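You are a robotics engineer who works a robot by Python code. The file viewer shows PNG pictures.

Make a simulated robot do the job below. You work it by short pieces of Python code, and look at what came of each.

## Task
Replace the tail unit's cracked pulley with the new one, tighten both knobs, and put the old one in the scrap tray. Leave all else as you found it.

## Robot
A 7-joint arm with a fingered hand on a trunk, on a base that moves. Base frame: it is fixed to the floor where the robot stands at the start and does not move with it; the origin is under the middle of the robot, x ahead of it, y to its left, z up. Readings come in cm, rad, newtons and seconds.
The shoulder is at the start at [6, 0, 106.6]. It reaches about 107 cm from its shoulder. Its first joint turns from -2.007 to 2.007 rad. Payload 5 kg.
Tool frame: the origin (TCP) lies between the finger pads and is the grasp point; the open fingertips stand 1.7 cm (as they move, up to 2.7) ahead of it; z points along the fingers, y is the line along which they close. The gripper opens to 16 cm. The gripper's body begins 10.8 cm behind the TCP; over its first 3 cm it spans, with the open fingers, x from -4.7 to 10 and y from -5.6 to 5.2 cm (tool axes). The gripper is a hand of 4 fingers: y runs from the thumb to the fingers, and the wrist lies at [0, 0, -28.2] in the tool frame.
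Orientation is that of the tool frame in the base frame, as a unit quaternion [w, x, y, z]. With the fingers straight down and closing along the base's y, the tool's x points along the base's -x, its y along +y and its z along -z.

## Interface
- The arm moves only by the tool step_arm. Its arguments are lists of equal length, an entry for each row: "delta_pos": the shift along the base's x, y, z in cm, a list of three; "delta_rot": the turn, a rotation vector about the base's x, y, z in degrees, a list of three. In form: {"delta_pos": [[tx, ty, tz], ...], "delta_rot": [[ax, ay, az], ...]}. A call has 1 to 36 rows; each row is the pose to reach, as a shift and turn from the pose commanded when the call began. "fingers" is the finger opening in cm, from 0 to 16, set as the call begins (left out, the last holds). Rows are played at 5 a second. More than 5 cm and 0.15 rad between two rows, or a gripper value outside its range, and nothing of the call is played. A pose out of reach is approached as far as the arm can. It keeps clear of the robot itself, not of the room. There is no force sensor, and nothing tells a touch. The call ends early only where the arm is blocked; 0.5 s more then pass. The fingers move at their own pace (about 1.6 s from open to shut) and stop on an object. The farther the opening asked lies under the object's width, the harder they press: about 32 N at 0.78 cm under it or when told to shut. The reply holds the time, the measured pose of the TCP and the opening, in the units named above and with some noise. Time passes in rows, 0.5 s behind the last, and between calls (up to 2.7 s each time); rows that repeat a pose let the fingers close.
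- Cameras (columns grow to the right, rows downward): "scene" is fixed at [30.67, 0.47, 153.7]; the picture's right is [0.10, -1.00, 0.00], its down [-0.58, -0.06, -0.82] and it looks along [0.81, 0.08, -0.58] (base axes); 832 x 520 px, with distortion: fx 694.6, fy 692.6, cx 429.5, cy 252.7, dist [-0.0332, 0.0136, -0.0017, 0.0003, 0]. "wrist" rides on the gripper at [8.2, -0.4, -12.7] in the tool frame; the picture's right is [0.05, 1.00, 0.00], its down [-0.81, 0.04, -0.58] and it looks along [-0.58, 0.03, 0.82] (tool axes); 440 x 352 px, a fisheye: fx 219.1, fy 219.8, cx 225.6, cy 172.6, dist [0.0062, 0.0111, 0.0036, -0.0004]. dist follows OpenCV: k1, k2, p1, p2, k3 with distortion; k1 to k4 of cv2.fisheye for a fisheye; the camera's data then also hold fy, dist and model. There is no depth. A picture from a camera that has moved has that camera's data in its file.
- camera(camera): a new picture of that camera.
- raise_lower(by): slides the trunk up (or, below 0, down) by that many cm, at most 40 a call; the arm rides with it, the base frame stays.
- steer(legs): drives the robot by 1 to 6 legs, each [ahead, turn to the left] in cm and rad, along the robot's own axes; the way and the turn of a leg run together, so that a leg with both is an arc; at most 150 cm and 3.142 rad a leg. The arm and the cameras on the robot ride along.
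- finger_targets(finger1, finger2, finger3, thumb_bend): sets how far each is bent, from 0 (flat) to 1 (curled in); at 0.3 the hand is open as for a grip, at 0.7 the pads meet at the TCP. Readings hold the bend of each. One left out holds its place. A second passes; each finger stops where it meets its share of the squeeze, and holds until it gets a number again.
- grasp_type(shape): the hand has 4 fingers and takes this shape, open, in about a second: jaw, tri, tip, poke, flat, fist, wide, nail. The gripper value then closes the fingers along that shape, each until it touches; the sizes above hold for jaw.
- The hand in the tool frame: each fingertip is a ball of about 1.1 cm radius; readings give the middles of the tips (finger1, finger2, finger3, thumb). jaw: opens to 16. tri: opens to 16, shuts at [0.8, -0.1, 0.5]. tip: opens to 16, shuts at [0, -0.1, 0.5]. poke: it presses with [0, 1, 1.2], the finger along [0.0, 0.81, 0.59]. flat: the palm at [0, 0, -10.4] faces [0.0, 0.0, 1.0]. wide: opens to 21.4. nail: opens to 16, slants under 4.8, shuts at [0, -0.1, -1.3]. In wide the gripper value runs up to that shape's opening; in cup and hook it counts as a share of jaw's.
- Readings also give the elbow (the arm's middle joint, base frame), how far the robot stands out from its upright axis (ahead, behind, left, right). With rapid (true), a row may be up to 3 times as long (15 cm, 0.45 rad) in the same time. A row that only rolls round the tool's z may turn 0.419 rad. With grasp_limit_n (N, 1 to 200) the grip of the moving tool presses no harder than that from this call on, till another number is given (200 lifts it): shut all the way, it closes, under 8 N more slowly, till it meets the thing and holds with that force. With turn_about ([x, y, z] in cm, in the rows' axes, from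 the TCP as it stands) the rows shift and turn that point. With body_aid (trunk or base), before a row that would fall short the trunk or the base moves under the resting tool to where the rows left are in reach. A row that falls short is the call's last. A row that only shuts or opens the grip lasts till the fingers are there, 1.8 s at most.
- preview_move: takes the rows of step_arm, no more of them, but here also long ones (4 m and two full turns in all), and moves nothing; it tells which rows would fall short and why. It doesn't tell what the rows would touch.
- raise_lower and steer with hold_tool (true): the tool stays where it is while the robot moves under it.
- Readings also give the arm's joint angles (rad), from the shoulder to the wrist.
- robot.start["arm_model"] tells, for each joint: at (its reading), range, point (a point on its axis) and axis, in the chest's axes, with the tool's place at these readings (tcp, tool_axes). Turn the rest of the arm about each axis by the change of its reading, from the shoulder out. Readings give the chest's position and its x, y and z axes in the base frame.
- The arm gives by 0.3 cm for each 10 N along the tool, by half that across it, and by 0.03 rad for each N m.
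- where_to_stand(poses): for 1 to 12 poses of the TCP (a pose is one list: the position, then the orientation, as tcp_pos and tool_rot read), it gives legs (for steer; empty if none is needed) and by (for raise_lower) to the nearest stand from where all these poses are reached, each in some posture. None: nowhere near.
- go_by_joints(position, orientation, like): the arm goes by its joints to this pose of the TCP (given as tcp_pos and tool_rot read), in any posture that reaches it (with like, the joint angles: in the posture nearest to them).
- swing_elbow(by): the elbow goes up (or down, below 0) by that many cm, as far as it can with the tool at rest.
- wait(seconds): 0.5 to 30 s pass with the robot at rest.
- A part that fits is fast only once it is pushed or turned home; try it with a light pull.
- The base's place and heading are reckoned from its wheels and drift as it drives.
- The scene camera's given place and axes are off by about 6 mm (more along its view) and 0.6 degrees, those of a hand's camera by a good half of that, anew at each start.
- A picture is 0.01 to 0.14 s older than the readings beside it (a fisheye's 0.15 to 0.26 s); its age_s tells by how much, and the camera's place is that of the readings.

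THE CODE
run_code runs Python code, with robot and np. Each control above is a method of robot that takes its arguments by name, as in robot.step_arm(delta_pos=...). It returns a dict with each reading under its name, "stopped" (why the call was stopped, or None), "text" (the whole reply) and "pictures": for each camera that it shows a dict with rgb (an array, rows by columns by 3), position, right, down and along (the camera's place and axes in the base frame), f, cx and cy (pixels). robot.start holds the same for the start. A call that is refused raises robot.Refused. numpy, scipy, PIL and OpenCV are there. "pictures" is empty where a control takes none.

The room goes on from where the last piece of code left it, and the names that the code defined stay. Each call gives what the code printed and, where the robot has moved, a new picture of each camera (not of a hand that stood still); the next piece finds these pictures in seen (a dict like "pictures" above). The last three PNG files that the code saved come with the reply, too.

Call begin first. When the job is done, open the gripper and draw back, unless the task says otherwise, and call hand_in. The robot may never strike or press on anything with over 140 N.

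Request:
begin()

```text
The code runs in /workdir/runs/start0.
t: 0.0
tcp_pos: [47.01, -27.72, 106.12]
tool_rot: [0.0, 0.0, 1.0, 0.0]
opening: 15.97
shape: jaw
bend: [0.3, 0.3, 0.3, 0.3]
fingertips: [[2.95, 8.96, 0.69], [0.05, 9.03, 0.72], [-2.95, 8.98, 0.67], [-0.01, -9.17, 0.37]]
joint angles: [0.578, 0.187, -0.019, 1.73, -0.414, 1.452, -2.587]
elbow: [15.22, -6.28, 143.86]
trunk travel left (down, up): [-67.5, 31.5]
robot x, y, heading: [-0.16, -0.23, -0.002]
stands out: [53.5, 30.2, 34.5, 38.5]
chest position: [-0.09, 0.05, 106.54]
chest axes: [[1.0, 0.0, 0.0], [0.0, 1.0, 0.0], [0.0, 0.0, 1.0]]
at 0 s; pictures: scene, wrist
```

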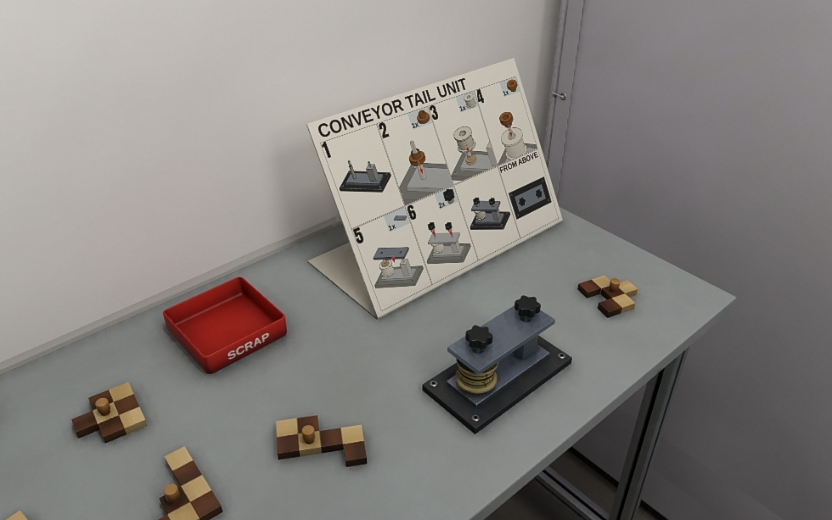

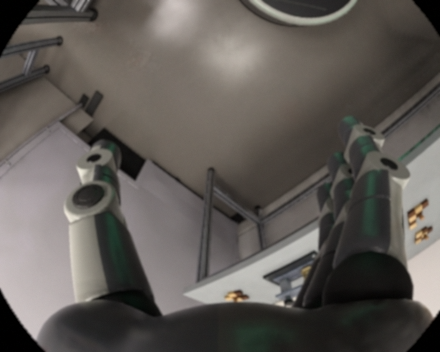

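```python
from PIL import Image
import cv2
print(robot.start.keys())
for k,v in robot.start.items():
    if k not in('pictures','text'): print(k,v)
P=robot.start['pictures']
for c in P:
    print(c,{k:v for k,v in P[c].items() if k!='rgb'})
im=P['scene']['rgb']
def crop(im,box,s,name):
    x0,y0,x1,y1=box
    c=cv2.resize(im[y0:y1,x0:x1],None,fx=s,fy=s,interpolation=cv2.INTER_CUBIC)
    Image.fromarray(c).save(name)
crop(im,(295,50,575,325),4,'card.png')
crop(im,(410,280,590,440),6,'unit.png')
```

```text
dict_keys(['stopped', 'text', 't', 'tcp_pos', 'tool_rot', 'opening', 'shape', 'bend', 'fingertips', 'joint angles', 'elbow', 'trunk travel left (down, up)', 'robot x, y, heading', 'stands out', 'chest position', 'chest axes', 'pictures', 'arm_model'])
stopped None
t 0.0
tcp_pos [47.01, -27.72, 106.12]
tool_rot [0.0, 0.0, 1.0, 0.0]
opening 15.97
shape jaw
bend [0.3, 0.3, 0.3, 0.3]
fingertips [[2.95, 8.96, 0.69], [0.05, 9.03, 0.72], [-2.95, 8.98, 0.67], [-0.01, -9.17, 0.37]]
joint angles [0.578, 0.187, -0.019, 1.73, -0.414, 1.452, -2.587]
elbow [15.22, -6.28, 143.86]
trunk travel left (down, up) [-67.5, 31.5]
robot x, y, heading [-0.16, -0.23, -0.002]
stands out [53.5, 30.2, 34.5, 38.5]
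chest position [-0.09, 0.05, 106.54]
chest axes [[1.0, 0.0, 0.0], [0.0, 1.0, 0.0], [0.0, 0.0, 1.0]]
arm_model {'at': [0.5777, 0.18692, -0.0192, 1.72962, -0.41312, 1.45211, -2.58693], 'range': [[-1.95477, 1.95477], [-0.31416, 2.70526], [-2.56563, 2.56563], [0.03491, 2.56563], [-2.86234, 2.86234], [-2.86234, 2.86234], [-3.00197, 3.00197]], 'point': [[6.0, 0.0, -9.99], [6.0, 0.0, 0.01], [7.8, -1.17, 11.41], [15.23, -6.11, 37.29], [26.13, -13.51, 36.74], [46.92, -27.67, 27.69], [46.92, -27.67, 20.69]], 'axis': [[0.0, 0.0, -1.0], [0.5461, 0.8377, 0.0], [0.1557, -0.1015, 0.9826], [0.5619, 0.8272, -0.0036], [0.7776, -0.5297, -0.3388], [0.7365, 0.4563, -0.4994], [0.0007, 0.0006, -1.0]], 'slides': [False, False, False, False, False, False, False], 'tcp': [46.93, -27.66, -0.48], 'tool_axes': [[-1.0, 0.0001, -0.0007], [0.0001, 1.0, 0.0006], [0.0007, 0.0006, -1.0]]}
scene {'position': array([ 30.67,   0.47, 153.7 ]), 'right': array([ 0.0964, -0.9953,  0.    ]), 'down': array([-0.5754, -0.0557, -0.816 ]), 'along': array([ 0.8122,  0.0787, -0.5781]), 'f': 694.6, 'cx': 429.5, 'cy': 252.7, 'fy': 692.6, 'dist': array([-0.0332,  0.0136, -0.0017,  0.0003,  0.    ]), 'model': 'radial', 'age_s': 0.08}
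wrist {'position': array([ 38.87, -28.11, 118.84]), 'right': array([-5.170e-02,  9.987e-01,  9.000e-04]), 'down': array([0.8147, 0.0416, 0.5784]), 'along': array([ 0.5776,  0.0307, -0.8158]), 'f': 219.1, 'cx': 225.6, 'cy': 172.6, 'fy': 219.8, 'dist': array([ 0.0062,  0.0111,  0.0036, -0.0004]), 'model': 'fisheye', 'age_s': 0.188}
at 0 s; pictures: card.png, unit.png
```

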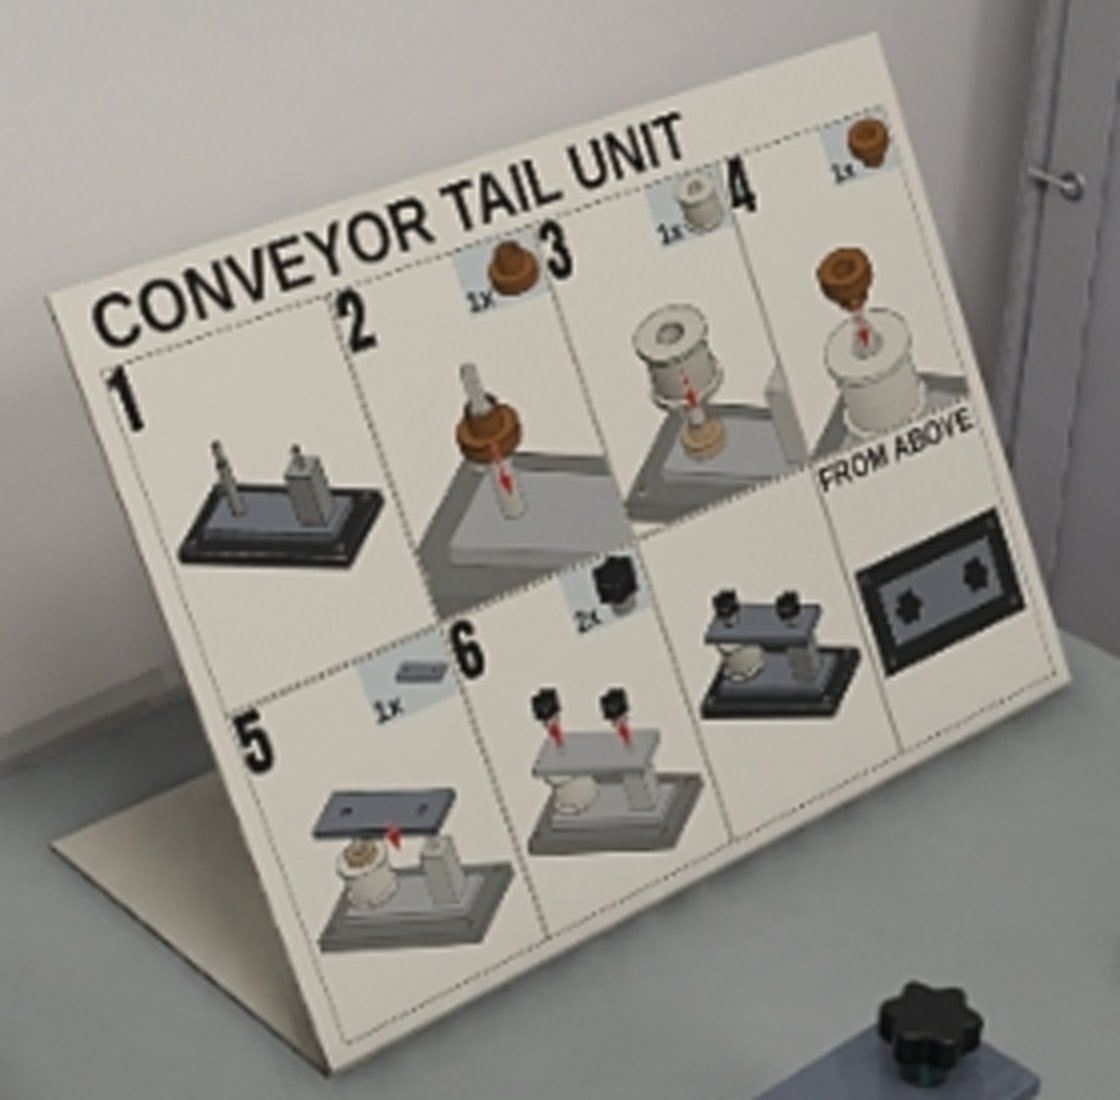

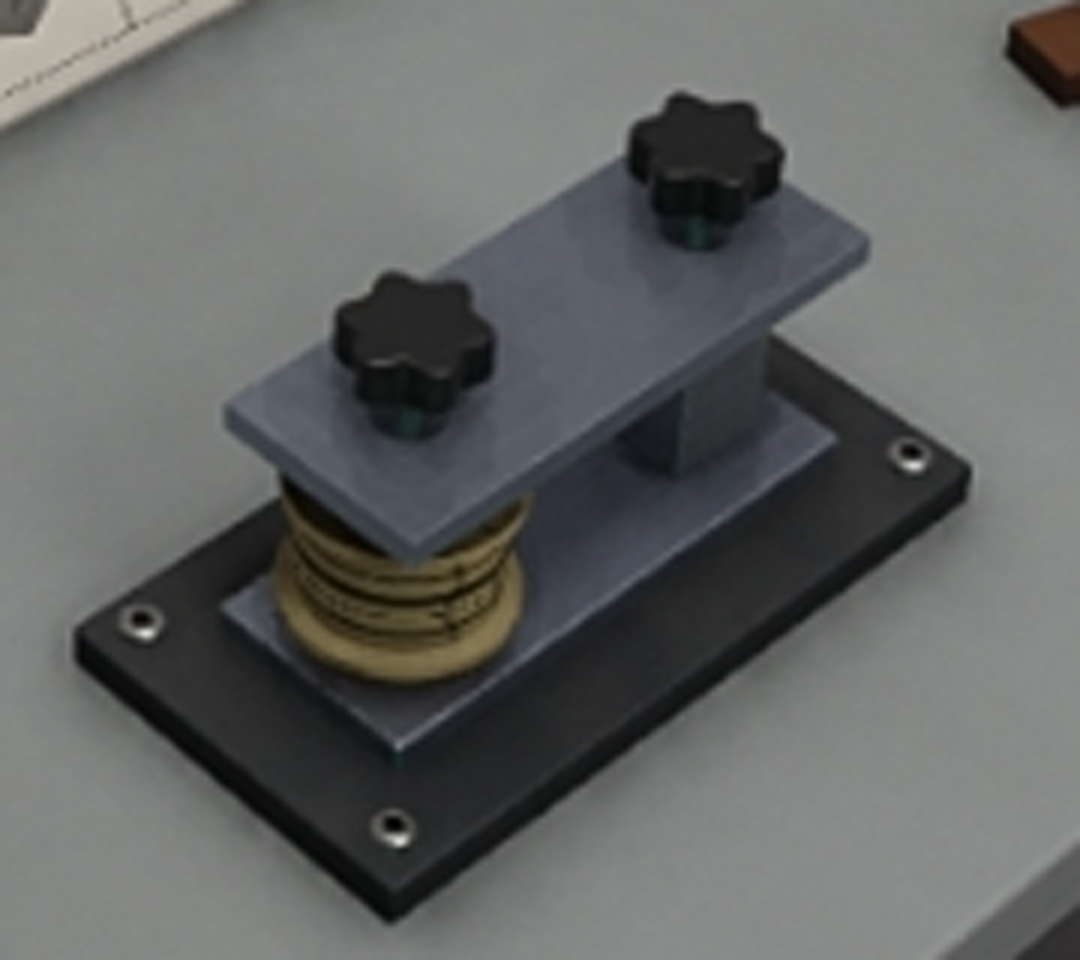

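```python
from scipy.spatial.transform import Rotation as Rot
def ray(p,u,v):
    K=np.array([[p['f'],0,p['cx']],[0,p['fy'],p['cy']],[0,0,1.]])
    pt=np.array([[[u,v]]],float)
    if p['model']=='fisheye':
        n=cv2.fisheye.undistortPoints(pt,K,np.array(p['dist'],float))[0,0]
    else:
        n=cv2.undistortPoints(pt,K,np.array(p['dist'],float))[0,0]
    d=n[0]*np.array(p['right'])+n[1]*np.array(p['down'])+np.array(p['along'])
    return np.array(p['position'],float),d/np.linalg.norm(d)
def onz(p,u,v,z):
    o,d=ray(p,u,v); return o+d*(z-o[2])/d[2]
def proj(p,X):
    X=np.atleast_2d(np.array(X,float))-p['position']
    c=np.stack([X@p['right'],X@p['down'],X@p['along']],1)
    if p['model']=='fisheye':
        r=np.hypot(c[:,0],c[:,1]); th=np.arctan2(r,c[:,2]); k=p['dist']
        td=th*(1+k[0]*th**2+k[1]*th**4+k[2]*th**6+k[3]*th**8)
        s=td/np.maximum(r,1e-9)
        return np.stack([p['f']*c[:,0]*s+p['cx'],p['fy']*c[:,1]*s+p['cy']],1)
    K=np.array([[p['f'],0,p['cx']],[0,p['fy'],p['cy']],[0,0,1.]])
    return cv2.projectPoints(c,np.zeros(3),np.zeros(3),K,np.array(p['dist'],float))[0][:,0]
def tri(obs):
    A=np.zeros((3,3));b=np.zeros(3);R=[]
    for p,u,v in obs:
        o,d=ray(p,u,v);M=np.eye(3)-np.outer(d,d);A+=M;b+=M@o;R.append((o,M))
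    X=np.linalg.solve(A,b)
    return X,[np.linalg.norm(M@(X-o)) for o,M in R]
np.set_printoptions(precision=2,suppress=True,linewidth=150)
S0=P['scene'];W0=P['wrist']
crop(W0['rgb'],(0,0,440,352),3,'w.png')
print(tri([(S0,735,297),(W0,184,294)]))
print(tri([(S0,608,295),(W0,236,296)]))
for z in (75,85,90):
    print(z,[onz(S0,*uv,z) for uv in [(735,297),(485,520),(497,385),(225,335),(0,375),(560,200)]])
```

```text
(array([120.03, -39.59,  84.91]), [np.float64(0.20913533020569217), np.float64(0.20913533020568834)])
(array([118.66, -19.7 ,  85.18]), [np.float64(0.471376728844908), np.float64(0.47137672884490817)])
75 [array([132.66, -45.09,  75.  ]), array([83.1 , -1.54, 75.  ]), array([106.91,  -2.62,  75.  ]), array([113.96,  43.13,  75.  ]), array([101.1 ,  75.64,  75.  ]), array([163.99, -15.43,  75.  ])]
85 [array([119.7, -39.3,  85. ]), array([76.44, -1.29, 85.  ]), array([97.22, -2.23, 85.  ]), array([103.38,  37.71,  85.  ]), array([92.15, 66.09, 85.  ]), array([147.05, -13.41,  85.  ])]
90 [array([113.22, -36.41,  90.  ]), array([73.1 , -1.16, 90.  ]), array([92.38, -2.03, 90.  ]), array([98.08, 35.  , 90.  ]), array([87.68, 61.31, 90.  ]), array([138.58, -12.4 ,  90.  ])]
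at 0 s; pictures: w.png
```

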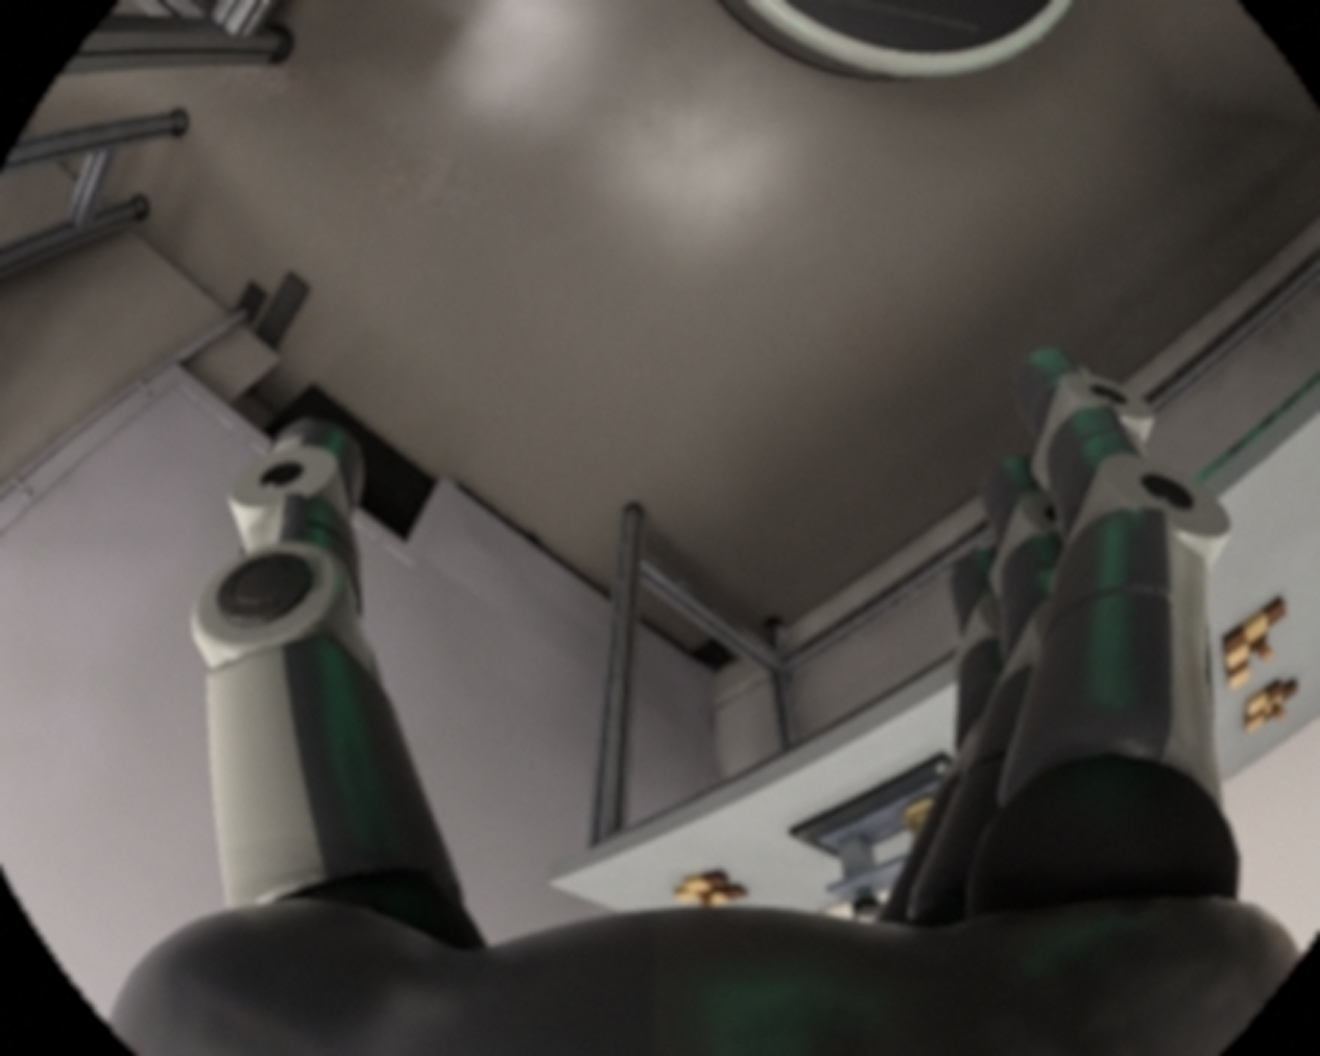

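```python
r=robot.steer(legs=[[0,0.85]])
print(r['text'])
```

```text
t: 2.8
tcp_pos: [52.07, 15.57, 106.14]
tool_rot: [0.0, -0.4, 0.916, 0.0]
opening: 15.97
shape: jaw
bend: [0.3, 0.3, 0.3, 0.3]
fingertips: [[3.06, 9.08, 0.64], [-0.02, 9.05, 0.61], [-2.94, 8.9, 0.57], [-0.01, -9.17, 0.37]]
joint angles: [0.578, 0.187, -0.019, 1.73, -0.414, 1.452, -2.587]
elbow: [14.72, 6.83, 143.66]
trunk travel left (down, up): [-67.5, 31.5]
robot x, y, heading: [0.1, -0.15, 0.822]
stands out: [53.5, 30.2, 34.5, 38.4]
chest position: [-0.08, 0.06, 106.54]
chest axes: [[0.6795, 0.7337, -0.0001], [-0.7337, 0.6795, -0.0001], [0.0, 0.0001, 1.0]]
at 3 s; pictures: scene, wrist
```

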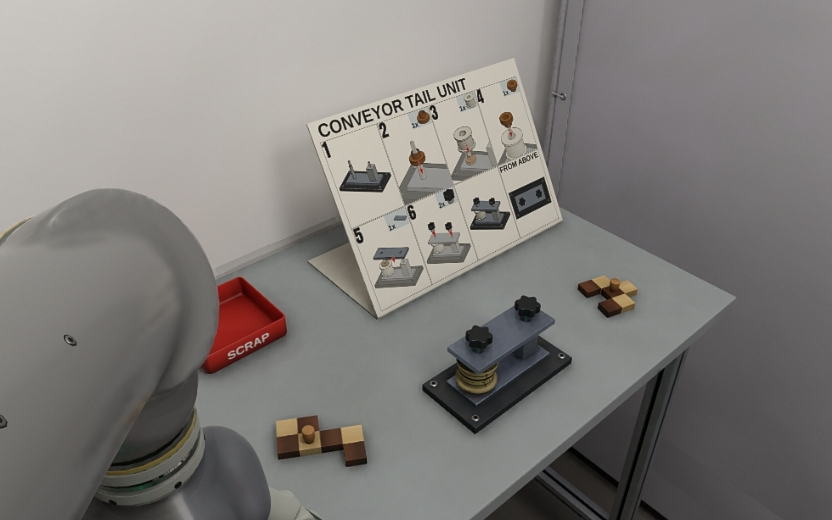

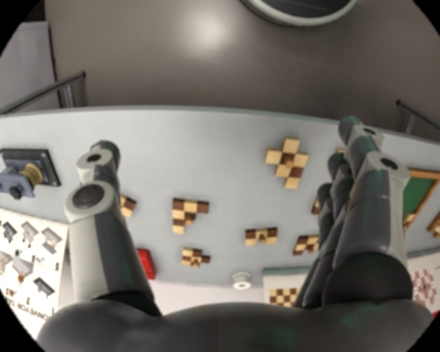

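```python
W1=seen['wrist']
Image.fromarray(cv2.resize(W1['rgb'][::-1,::-1],None,fx=3,fy=3,interpolation=cv2.INTER_CUBIC)).save('w.png')
print(onz(W1,241,281,87))
for uv in [(85,105),(200,106),(330,118),(420,135),(287,163),(190,212),(196,258),(260,236),(308,243),(125,206),(146,262),(285,285),(420,200)]:
    print(uv,onz(W1,*uv,85))
```

```text
[84.1  61.38 87.  ]
(85, 105) [72.08  0.04 85.  ]
(200, 106) [56.99 15.02 85.  ]
(330, 118) [40.71 30.41 85.  ]
(420, 135) [22.49 47.54 85.  ]
(287, 163) [51.92 33.37 85.  ]
(190, 212) [75.06 30.77 85.  ]
(196, 258) [87.47 44.88 85.  ]
(260, 236) [67.97 47.9  85.  ]
(308, 243) [59.98 60.07 85.  ]
(125, 206) [86.13 19.96 85.  ]
(146, 262) [102.5   37.72  85.  ]
(285, 285) [77.39 79.04 85.  ]
(420, 200) [24.8  71.69 85.  ]
at 3 s; pictures: w.png
```

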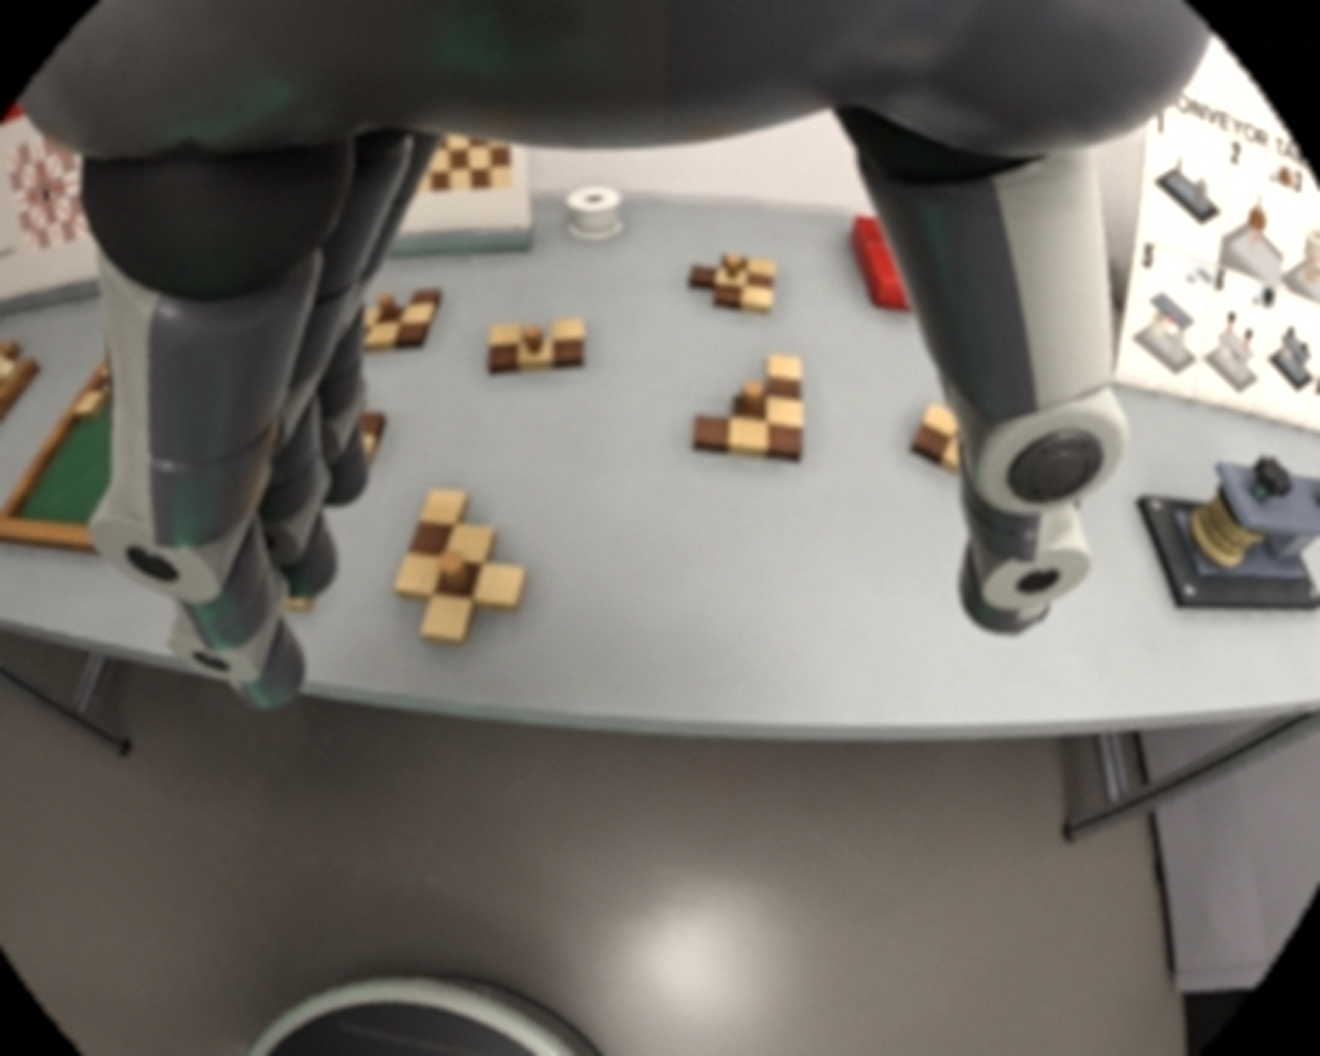

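```python
nvec=np.array([0.70,0.714]); 
e1=onz(W1,85,105,85)[:2];e2=onz(W1,420,135,85)[:2]
tv=(e2-e1)/np.linalg.norm(e2-e1); nv=np.array([tv[1],-tv[0]]); print(tv,nv,np.arctan2(nv[1],nv[0]),e1@nv)
def nt(X): return np.array([X[:2]@nv,X[:2]@tv])
for name,uv in dict(foot1=(100,93),foot2=(85,95),foot3=(104,129),lad1=(60,40),lad2=(47,69),lad3=(95,15),leg=(211,170),leg2=(258,208),base=(305,26),base2=(240,0),base3=(357,0)).items():
    X=onz(W0,*uv,0);print(name,X,nt(X))
for name,X in dict(unit=[97,-2],tray=[103,38],pul=[84,61],cam=[30.67,0.47],corner=[120,-39.6]).items(): print(name,nt(np.array(X)))
def quat_down(yaw):
    R=Rot.from_euler('z',yaw)*Rot.from_quat([0,1,0,0])
    q=R.as_quat(); return [q[3],q[0],q[1],q[2]]
q=quat_down(0.82)
print(robot.where_to_stand(poses=[[97,-2,90]+q,[97,-2,110]+q,[103,38,90]+q,[84,61,88]+q,[84,61,100]+q])['text'])
```

```text
[-0.72  0.69] [0.69 0.72] 0.806859443164853 49.889202004181655
foot1 [  68.45 -102.1     0.  ] [ -26.38 -120.06]
foot2 [  68.82 -113.63    0.  ] [ -34.44 -128.3 ]
foot3 [  92.58 -104.06    0.  ] [ -11.1  -138.84]
lad1 [  31.88 -126.89    0.  ] [ -69.58 -110.8 ]
lad2 [  48.13 -141.68   -0.  ] [ -69.02 -132.77]
lad3 [  21.93 -100.07    0.  ] [-57.1  -85.06]
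leg [121.41 -33.37   0.  ] [  59.89 -110.76]
leg2 [154.76   2.8    0.  ] [ 109.08 -109.82]
base [28.13 12.69  0.  ] [ 28.62 -11.53]
base2 [ 19.01 -21.93   0.  ] [ -2.68 -28.9 ]
base3 [ 5.8  41.26  0.  ] [33.81 24.35]
unit [ 65.66 -71.43]
tray [ 98.69 -48.09]
pul [102.16 -18.46]
cam [ 21.56 -21.82]
corner [  54.42 -114.05]
legs: [[0.0, -0.541], [43.73, 0.0], [0.0, 0.541]]
by: 0.0
at 3 s; pictures: scene, wrist
```

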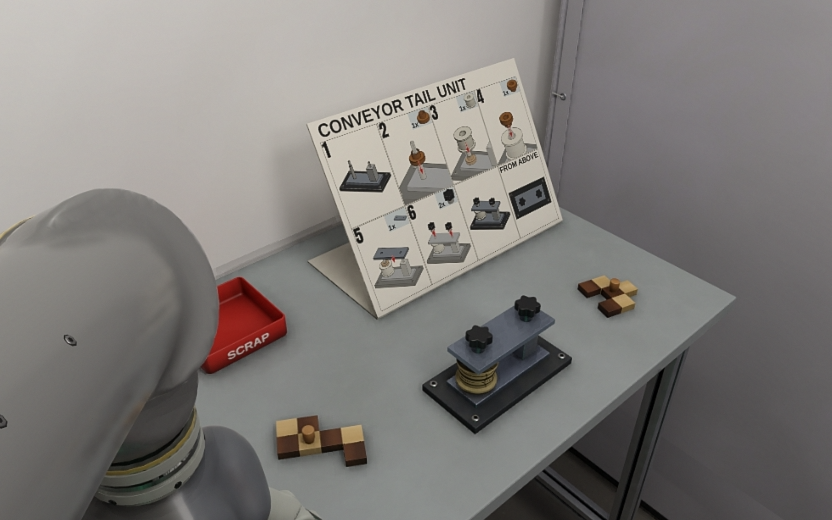

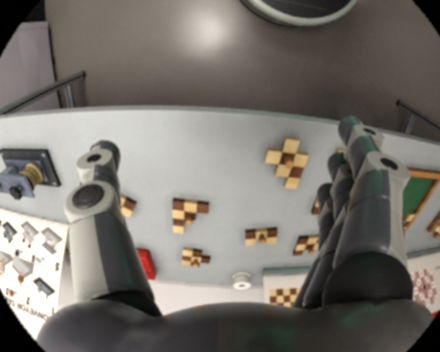

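```python
TH=0.807
def B(n,t,z=None):
    xy=n*nv+t*tv
    return xy if z is None else np.array([xy[0],xy[1],z])
last=r
def qR(q): return Rot.from_quat([q[1],q[2],q[3],q[0]])
def Rq(R): q=R.as_quat(); return [q[3],q[0],q[1],q[2]]
def Rdown(yaw): return Rot.from_euler('z',yaw)*Rot.from_quat([0,1,0,0])
def wrap(a): return (a+np.pi)%(2*np.pi)-np.pi
def drive(n,t,head):
    global last
    x,y,h=last['robot x, y, heading']
    d=B(n,t)-np.array([x,y]); a=np.arctan2(d[1],d[0]); L=np.linalg.norm(d)
    if abs(wrap(a-h))>2.2: a=wrap(a+np.pi); L=-L
    last=robot.steer(legs=[[0,float(wrap(a-h))],[float(L),0],[0,float(wrap(head-a))]])
    print(last['stopped'],last['robot x, y, heading'],nt(np.array(last['robot x, y, heading'])),last['tcp_pos'])
last=robot.step_arm(delta_pos=[[0,0,3],[0,0,6]],delta_rot=[[0,0,0]]*2)
drive(15,-22,TH)
```

```text
None [26.81, -3.31, 0.815] [ 16.16 -21.65] [79.1, 11.81, 112.08]
at 10 s; pictures: scene, wrist
```

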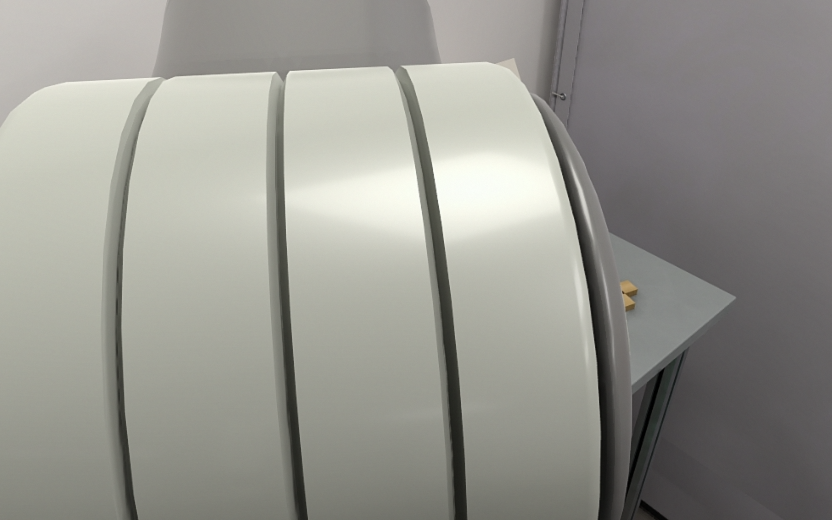

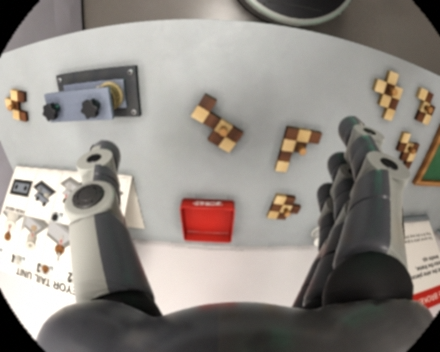

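```python
last=robot.raise_lower(by=-8,hold_tool=True)
cmd={}
def sync():
    cmd['p']=np.array(last['tcp_pos'],float);cmd['R']=qR(last['tool_rot'])
sync()
def rows_to(p,R,step=3.0,rstep=0.12,p0=None,R0=None):
    p0=cmd['p'] if p0 is None else p0; R0=cmd['R'] if R0 is None else R0
    d=np.array(p,float)-p0; rv=(R*R0.inv()).as_rotvec()
    n=int(max(1,np.ceil(np.linalg.norm(d)/step),np.ceil(np.linalg.norm(rv)/rstep)))
    return [(p0+d*k/n,Rot.from_rotvec(rv*k/n)*R0) for k in range(1,n+1)]
def play(poses,verbose=True,**kw):
    global last
    for i in range(0,len(poses),36):
        ch=poses[i:i+36]
        dp=[(p-cmd['p']).tolist() for p,R in ch]
        dr=[np.degrees((R*cmd['R'].inv()).as_rotvec()).tolist() for p,R in ch]
        last=robot.step_arm(delta_pos=dp,delta_rot=dr,**kw)
        cmd['p'],cmd['R']=np.array(ch[-1][0],float),ch[-1][1]
        if last['stopped']:
            print('STOPPED',last['stopped']); print(last['text']); sync(); return False
    if verbose: stat()
    return True
def stat():
    p=np.array(last['tcp_pos']); e=p-cmd['p']; er=np.degrees((qR(last['tool_rot'])*cmd['R'].inv()).as_rotvec())
    print('t',last['t'],'tcp nt',nt(p),'z %.2f'%p[2],'err',e,er,'open',last['opening'],'j',last['joint angles'])
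def goto(p,R=None,step=3.0,rstep=0.12,hold=0,**kw):
    R=cmd['R'] if R is None else R
    ps=rows_to(p,R,step,rstep); ps+= [ps[-1]]*hold
    return play(ps,**kw)
def preview(p,R):
    ch=rows_to(p,R)[:36]
    dp=[(p-cmd['p']).tolist() for p,R in ch]
    dr=[np.degrees((R*cmd['R'].inv()).as_rotvec()).tolist() for p,R in ch]
    print(robot.preview_move(delta_pos=dp,delta_rot=dr)['text'])
def Rt(yaw=0,tilt=0):
    # yaw (deg) from table normal; tilt (deg): fingers lean away from the camera side
    return Rot.from_euler('z',TH+np.radians(yaw))*Rot.from_euler('y',-np.radians(tilt))*Rot.from_quat([0,1,0,0])
def snap(c='wrist'):
    global last
    r=robot.camera(camera=c); return r['pictures'][c]
def show(p,name='w.png',s=3,box=None,flip=True,pts=None):
    im=p['rgb']; H,W=im.shape[:2]
    x0,y0,x1,y1=box if box else (0,0,W,H)
    c=cv2.resize(im[y0:y1,x0:x1],None,fx=s,fy=s,interpolation=cv2.INTER_CUBIC)
    if pts is not None:
        for u,v in pts: cv2.circle(c,(int(round((u-x0+.5)*s-.5)),int(round((v-y0+.5)*s-.5))),2,(255,0,0),-1)
    Image.fromarray(c).save(name)
print(Rt(0,20).apply([0,0,1]))
goto(B(88,-22,106),Rt(0,15))
print(last['elbow'],last['stands out'])
```

```text
[ 0.24  0.25 -0.94]
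t 15.3 tcp nt [ 88.08 -22.04] z 105.99 err [ 0.09  0.03 -0.01] [-0.45  0.2  -0.32] open 15.97 j [0.122, 0.422, 0.168, 1.234, -0.508, 1.468, -1.946]
[45.63, 13.96, 132.39] [76.4, 30.2, 34.5, 34.5]
at 15 s; pictures: scene, wrist
```

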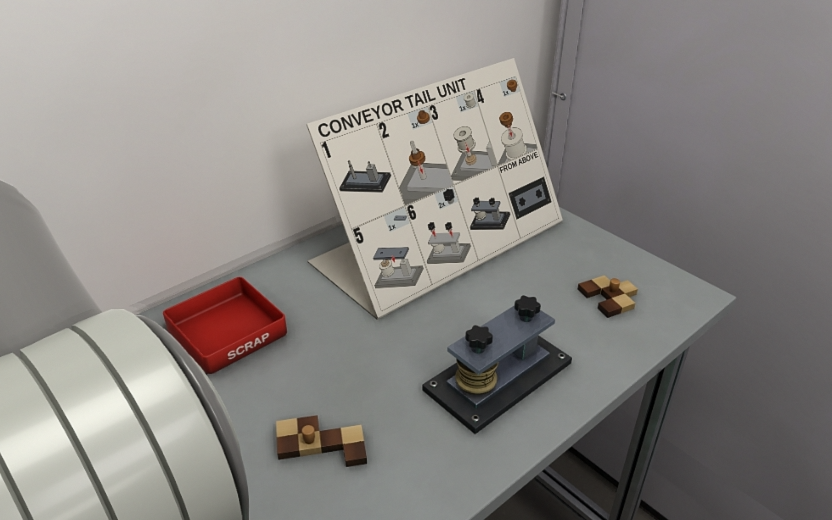

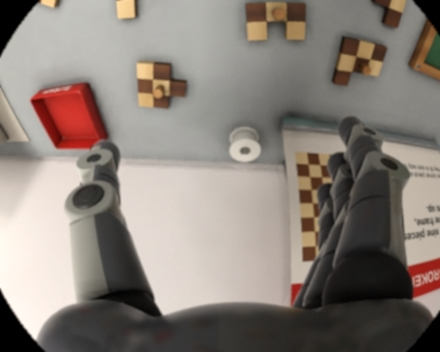

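```python
A1=snap(); show(A1,'a1.png',8,(205,110,285,180))
goto(B(92,-28,98),Rt(0,15),hold=1)
A2=snap(); 
goto(B(94,-20,98),Rt(0,20),fingers=10,hold=2)
A3=snap()
for A,nm in((A2,'a2.png'),(A3,'a3.png')):
    u,v=proj(A,B(102,-18.5,87))[0].astype(int);print(u,v)
    show(A,nm,8,(u-50,v-50,u+50,v+50))
```

```text
t 16.6 tcp nt [ 91.91 -27.87] z 97.89 err [-0.15  0.02 -0.11] [-0.36  0.24 -0.2 ] open 15.97 j [0.204, 0.56, 0.161, 1.225, -0.443, 1.307, -1.983]
t 18.0 tcp nt [ 94.07 -19.84] z 97.93 err [-0.07  0.16 -0.07] [-0.2  -0.12 -0.12] open 10.02 j [0.087, 0.543, 0.171, 1.276, -0.445, 1.155, -1.782]
288 156
235 133
at 18 s; pictures: scene, wrist, a1.png, a2.png, a3.png
```

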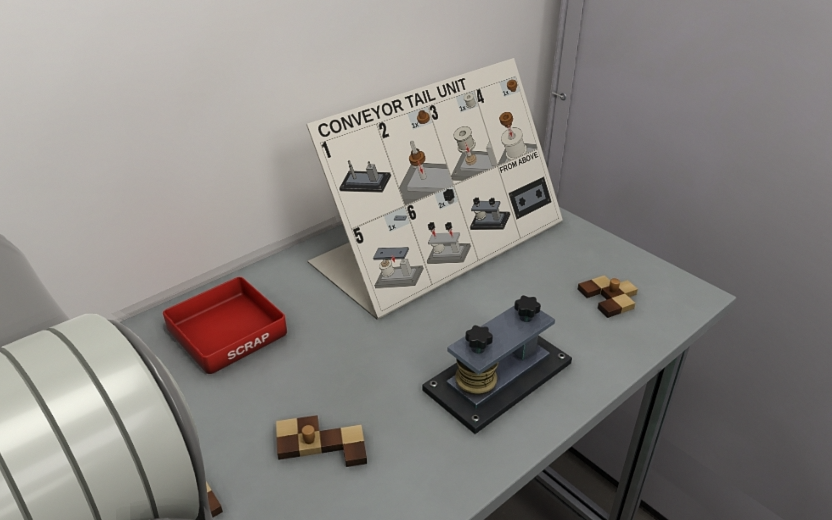

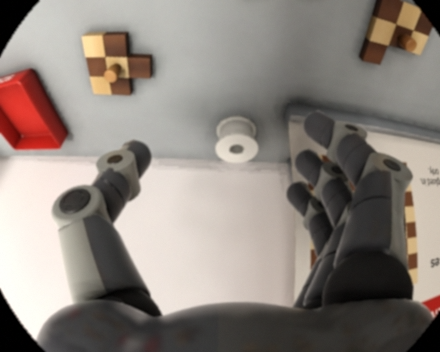

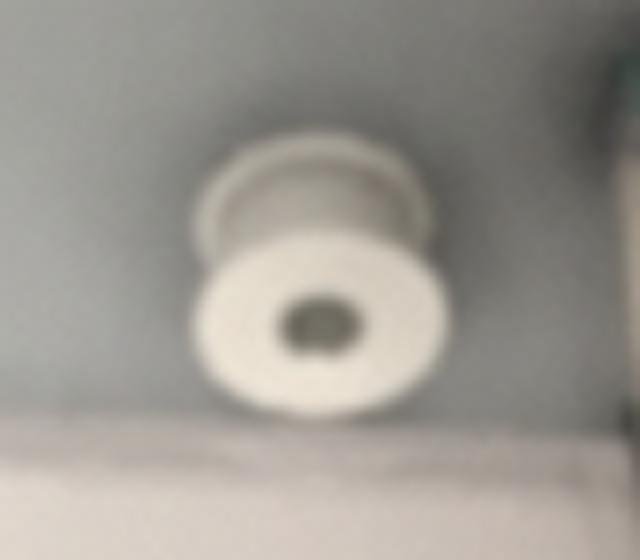

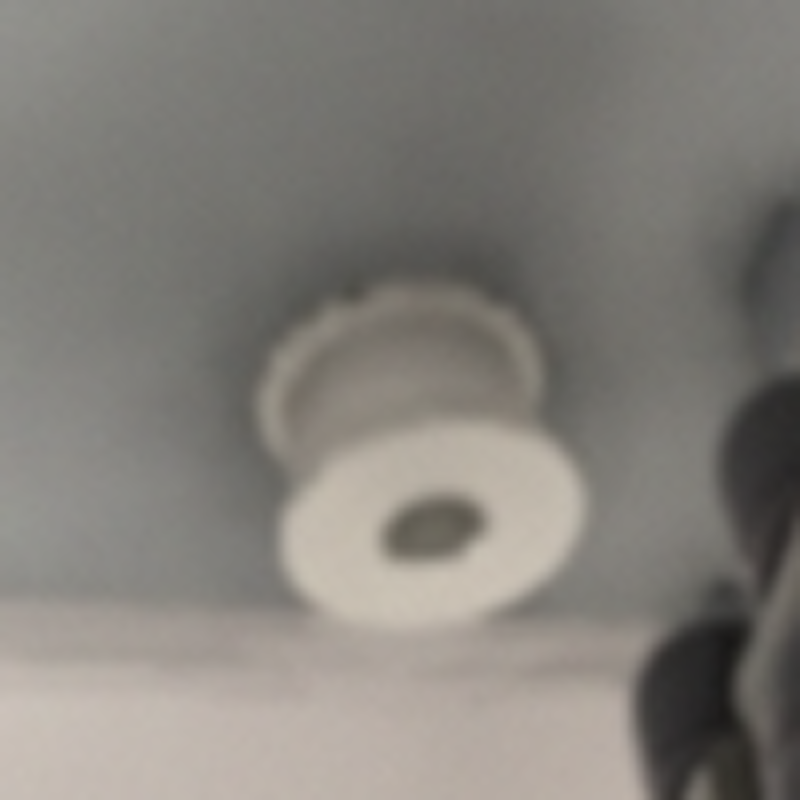

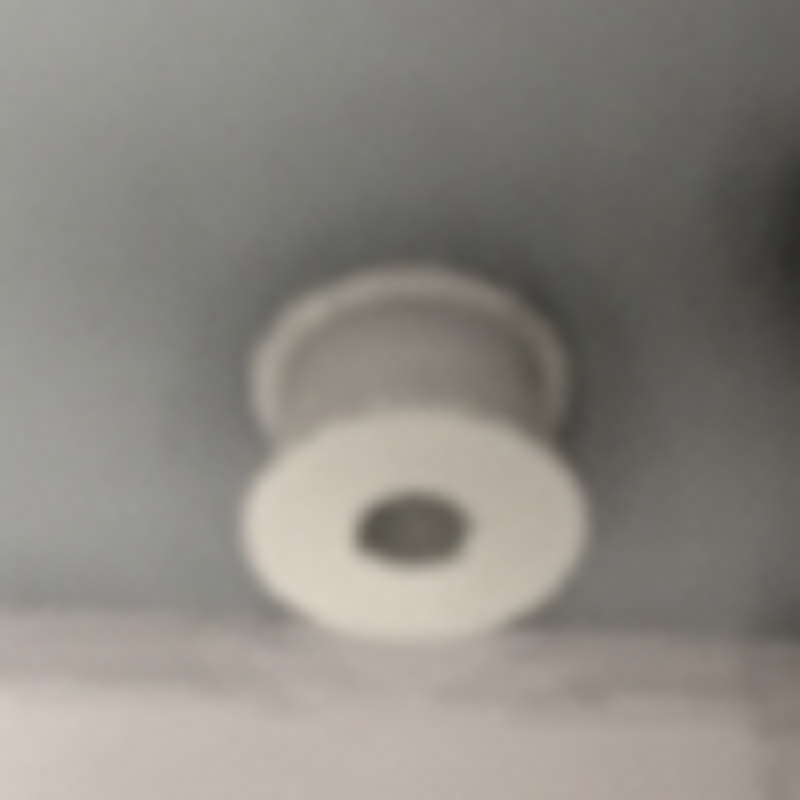

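```python
X,e=tri([(A1,244.6,150.1),(A2,291.6,171.5),(A3,236.1,148.75)]);print(X,nt(X),e)
def px(x0,y0,s,u,v): return x0+(u+.5)/s-.5, y0+(v+.5)/s-.5
z=X[2]
f=lambda u,v,z:onz(A3,*px(185,83,8,u,v),z)
print('flange',np.linalg.norm(f(241,528,z)-f(589,528,z)),'bore',np.linalg.norm(f(354,530,z)-f(470,530,z)))
for zz in (83.5,84,84.5,85,85.5): print(zz,nt((f(251,385,zz)+f(572,385,zz))/2),np.linalg.norm(f(251,385,zz)-f(572,385,zz)),nt(f(410,266,zz)))
print('body',np.linalg.norm(f(278,420,86.5)-f(545,420,86.5)))
print('lid corner',nt(onz(A3,288,108,84.5)),nt(onz(A1,283,118,84.5)), 'wall',nt(onz(A3,200,160,84.5)))
print(last['fingertips'])
```

```text
[84.25 61.39 89.18] [102.61 -18.37] [np.float64(0.06136531250697015), np.float64(0.01630147736986464), np.float64(0.0766675002451066)]
flange 5.4272772947442185 bore 1.8069482660414395
83.5 [104.88 -18.17] 6.017595978085905 [102.   -18.43]
84 [104.4  -18.22] 5.89032025942925 [101.57 -18.47]
84.5 [103.92 -18.26] 5.763044540772617 [101.15 -18.51]
85 [103.43 -18.31] 5.635768822115972 [100.73 -18.55]
85.5 [102.95 -18.35] 5.5084931034593225 [100.3  -18.59]
body 4.459962057272929
lid corner [ 99.11 -11.77] [ 98.69 -11.59] wall [111.13 -23.75]
[[3.07, 5.75, 0.55], [0.02, 5.83, 0.63], [-3.01, 5.78, 0.61], [0.03, -6.41, 0.5]]
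at 18 s; pictures: none, as the robot has not moved
```

```python
goto(B(84,-28,104),Rt(0,10))
ims=[]
for sh in ('jaw','tri','tip','nail'):
    last=robot.grasp_type(shape=sh)
    for op in (8,4.5,2.5):
        goto(cmd['p'],fingers=op,hold=3,verbose=False)
        print(sh,op,last['opening'],last['bend'],last['fingertips'])
        if op==4.5: ims.append(last['pictures']['wrist']['rgb'] if 'wrist' in last['pictures'] else snap()['rgb'])
Image.fromarray(cv2.resize(np.vstack([np.hstack(ims[:2]),np.hstack(ims[2:])]),None,fx=1.5,fy=1.5,interpolation=cv2.INTER_CUBIC)).save('sh.png')
```

```text
t 19.6 tcp nt [ 84.09 -27.9 ] z 103.85 err [-0.01  0.13 -0.15] [ 0.11 -0.07  0.25] open 9.78 j [0.23, 0.379, 0.157, 1.34, -0.475, 1.485, -2.079]
jaw 8 7.95 [0.5, 0.5, 0.5, 0.5] [[2.95, 4.97, 0.64], [0.04, 5.02, 0.53], [-3.05, 4.99, 0.6], [0.0, -5.19, 0.38]]
jaw 4.5 4.48 [0.59, 0.59, 0.59, 0.59] [[3.05, 3.26, 0.56], [-0.01, 3.26, 0.59], [-3.04, 3.32, 0.62], [0.02, -3.47, 0.41]]
jaw 2.5 2.37 [0.64, 0.64, 0.64, 0.64] [[2.96, 2.33, 0.72], [0.01, 2.35, 0.73], [-3.01, 2.24, 0.74], [-0.03, -2.52, 0.42]]
tri 8 7.97 [0.5, 0.5, 0.02, 0.5] [[3.02, 5.03, 0.59], [-0.01, 5.01, 0.57], [-3.06, 12.34, -1.28], [0.0, -5.3, 0.39]]
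tri 4.5 4.43 [0.59, 0.59, 0.02, 0.59] [[3.03, 3.23, 0.55], [-0.04, 3.36, 0.6], [-2.99, 12.41, -1.5], [0.0, -3.53, 0.39]]
tri 2.5 2.29 [0.64, 0.64, 0.01, 0.64] [[3.02, 2.22, 0.65], [0.0, 2.24, 0.75], [-2.95, 12.49, -1.48], [-0.02, -2.39, 0.41]]
tip 8 8.05 [0.02, 0.5, 0.02, 0.5] [[3.03, 12.31, -1.35], [0.06, 4.9, 0.63], [-2.95, 12.49, -1.48], [-0.01, -5.29, 0.37]]
tip 4.5 4.53 [0.02, 0.59, 0.06, 0.59] [[3.03, 12.2, -1.37], [0.05, 3.33, 0.58], [-2.96, 11.85, -0.84], [0.04, -3.44, 0.43]]
tip 2.5 2.39 [0.01, 0.64, 0.02, 0.64] [[3.0, 12.41, -1.53], [-0.05, 2.33, 0.71], [-2.97, 12.4, -1.49], [-0.04, -2.54, 0.41]]
nail 8 7.97 [0.02, 0.5, 0.02, 0.5] [[3.01, 12.54, -1.49], [0.03, 5.0, 0.65], [-2.97, 12.55, -1.45], [0.0, -5.33, 0.41]]
nail 4.5 4.71 [0.01, 0.63, 0.03, 0.46] [[3.01, 12.54, -1.49], [-0.02, 3.34, -1.23], [-2.96, 12.2, -1.12], [0.03, -3.56, -1.45]]
nail 2.5 2.27 [0.02, 0.7, 0.02, 0.54] [[3.01, 12.54, -1.49], [-0.05, 2.17, -1.2], [-3.0, 12.41, -1.54], [-0.08, -2.5, -1.42]]
at 48 s; pictures: scene, wrist, sh.png
```

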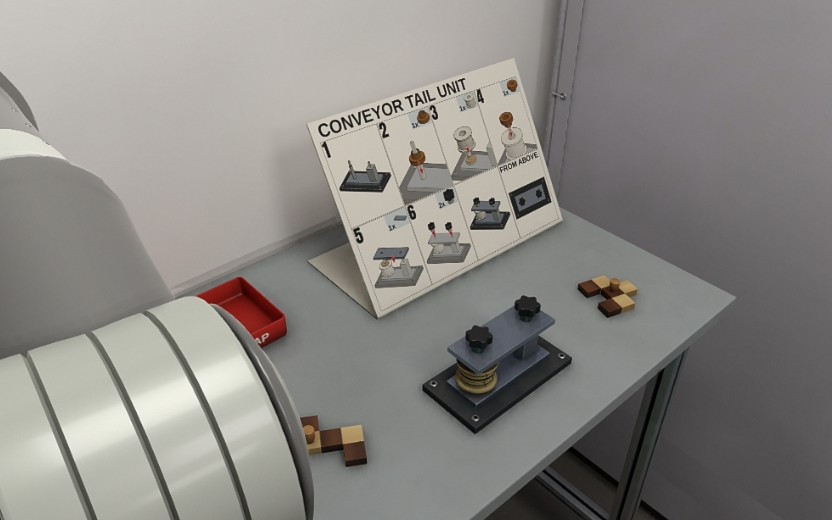

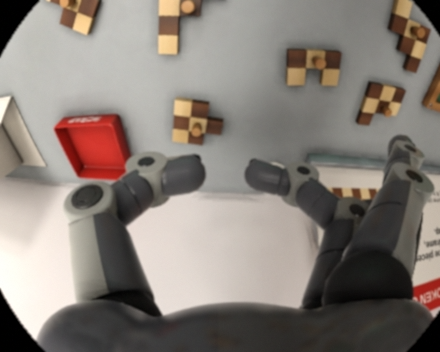

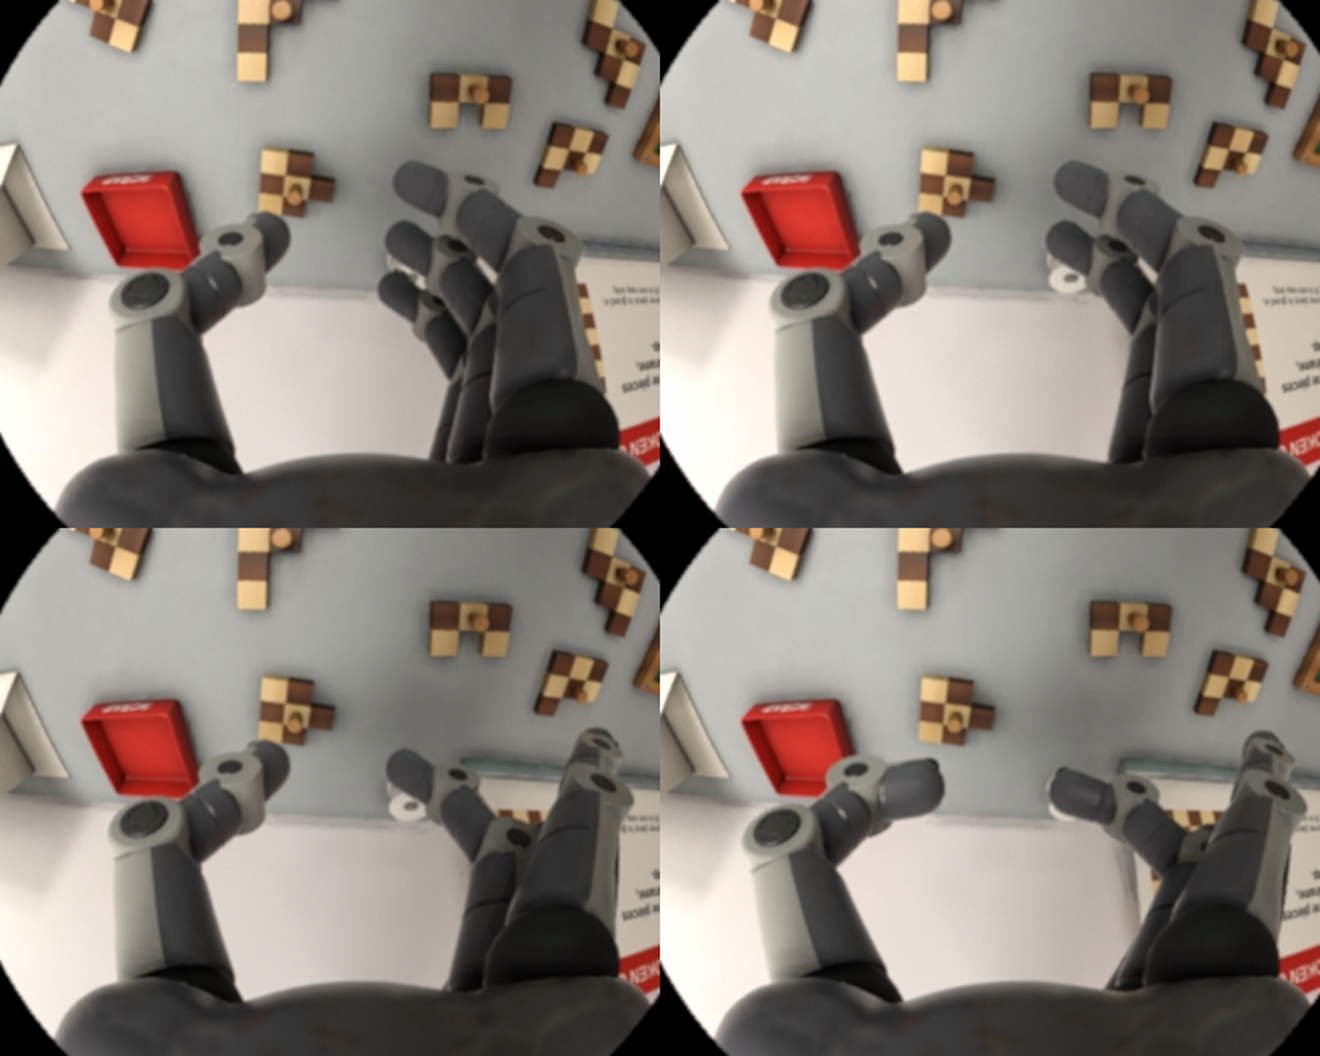

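```python
last=robot.grasp_type(shape='tip')
PAD=np.array([0,-0.05,0.55])
def at(P,R,off=PAD): return np.array(P)-R.apply(off)
Rp=Rt(45,20)
preview(at(B(102.6,-18.37,87.5),Rp),Rp)
goto(B(92,-24,100),Rp,fingers=9)
goto(at(B(100.5,-19.5,94),Rp),Rp,hold=1)
A4=snap()
show(A4,'w.png',3,pts=proj(A4,[X]))
```

```text
every row is in reach
fingertips at the last pose, as now bent (base frame): [[71.7, 57.6, 88.3], [75.4, 61.3, 87.2], [71.6, 63.3, 90.3], [93.2, 61.6, 87.5]]
t 50.8 tcp nt [ 91.98 -23.89] z 100.04 err [-0.09  0.07  0.04] [-0.13  0.11  0.02] open 9.11 j [0.368, 0.6, 0.372, 1.159, -0.342, 1.407, -2.852]
t 52.2 tcp nt [100.41 -19.63] z 94.61 err [0.08 0.04 0.09] [-0.37  0.18  0.03] open 9.11 j [0.202, 0.895, 0.33, 0.775, -0.443, 1.494, -2.806]
at 52 s; pictures: scene, wrist, w.png
```

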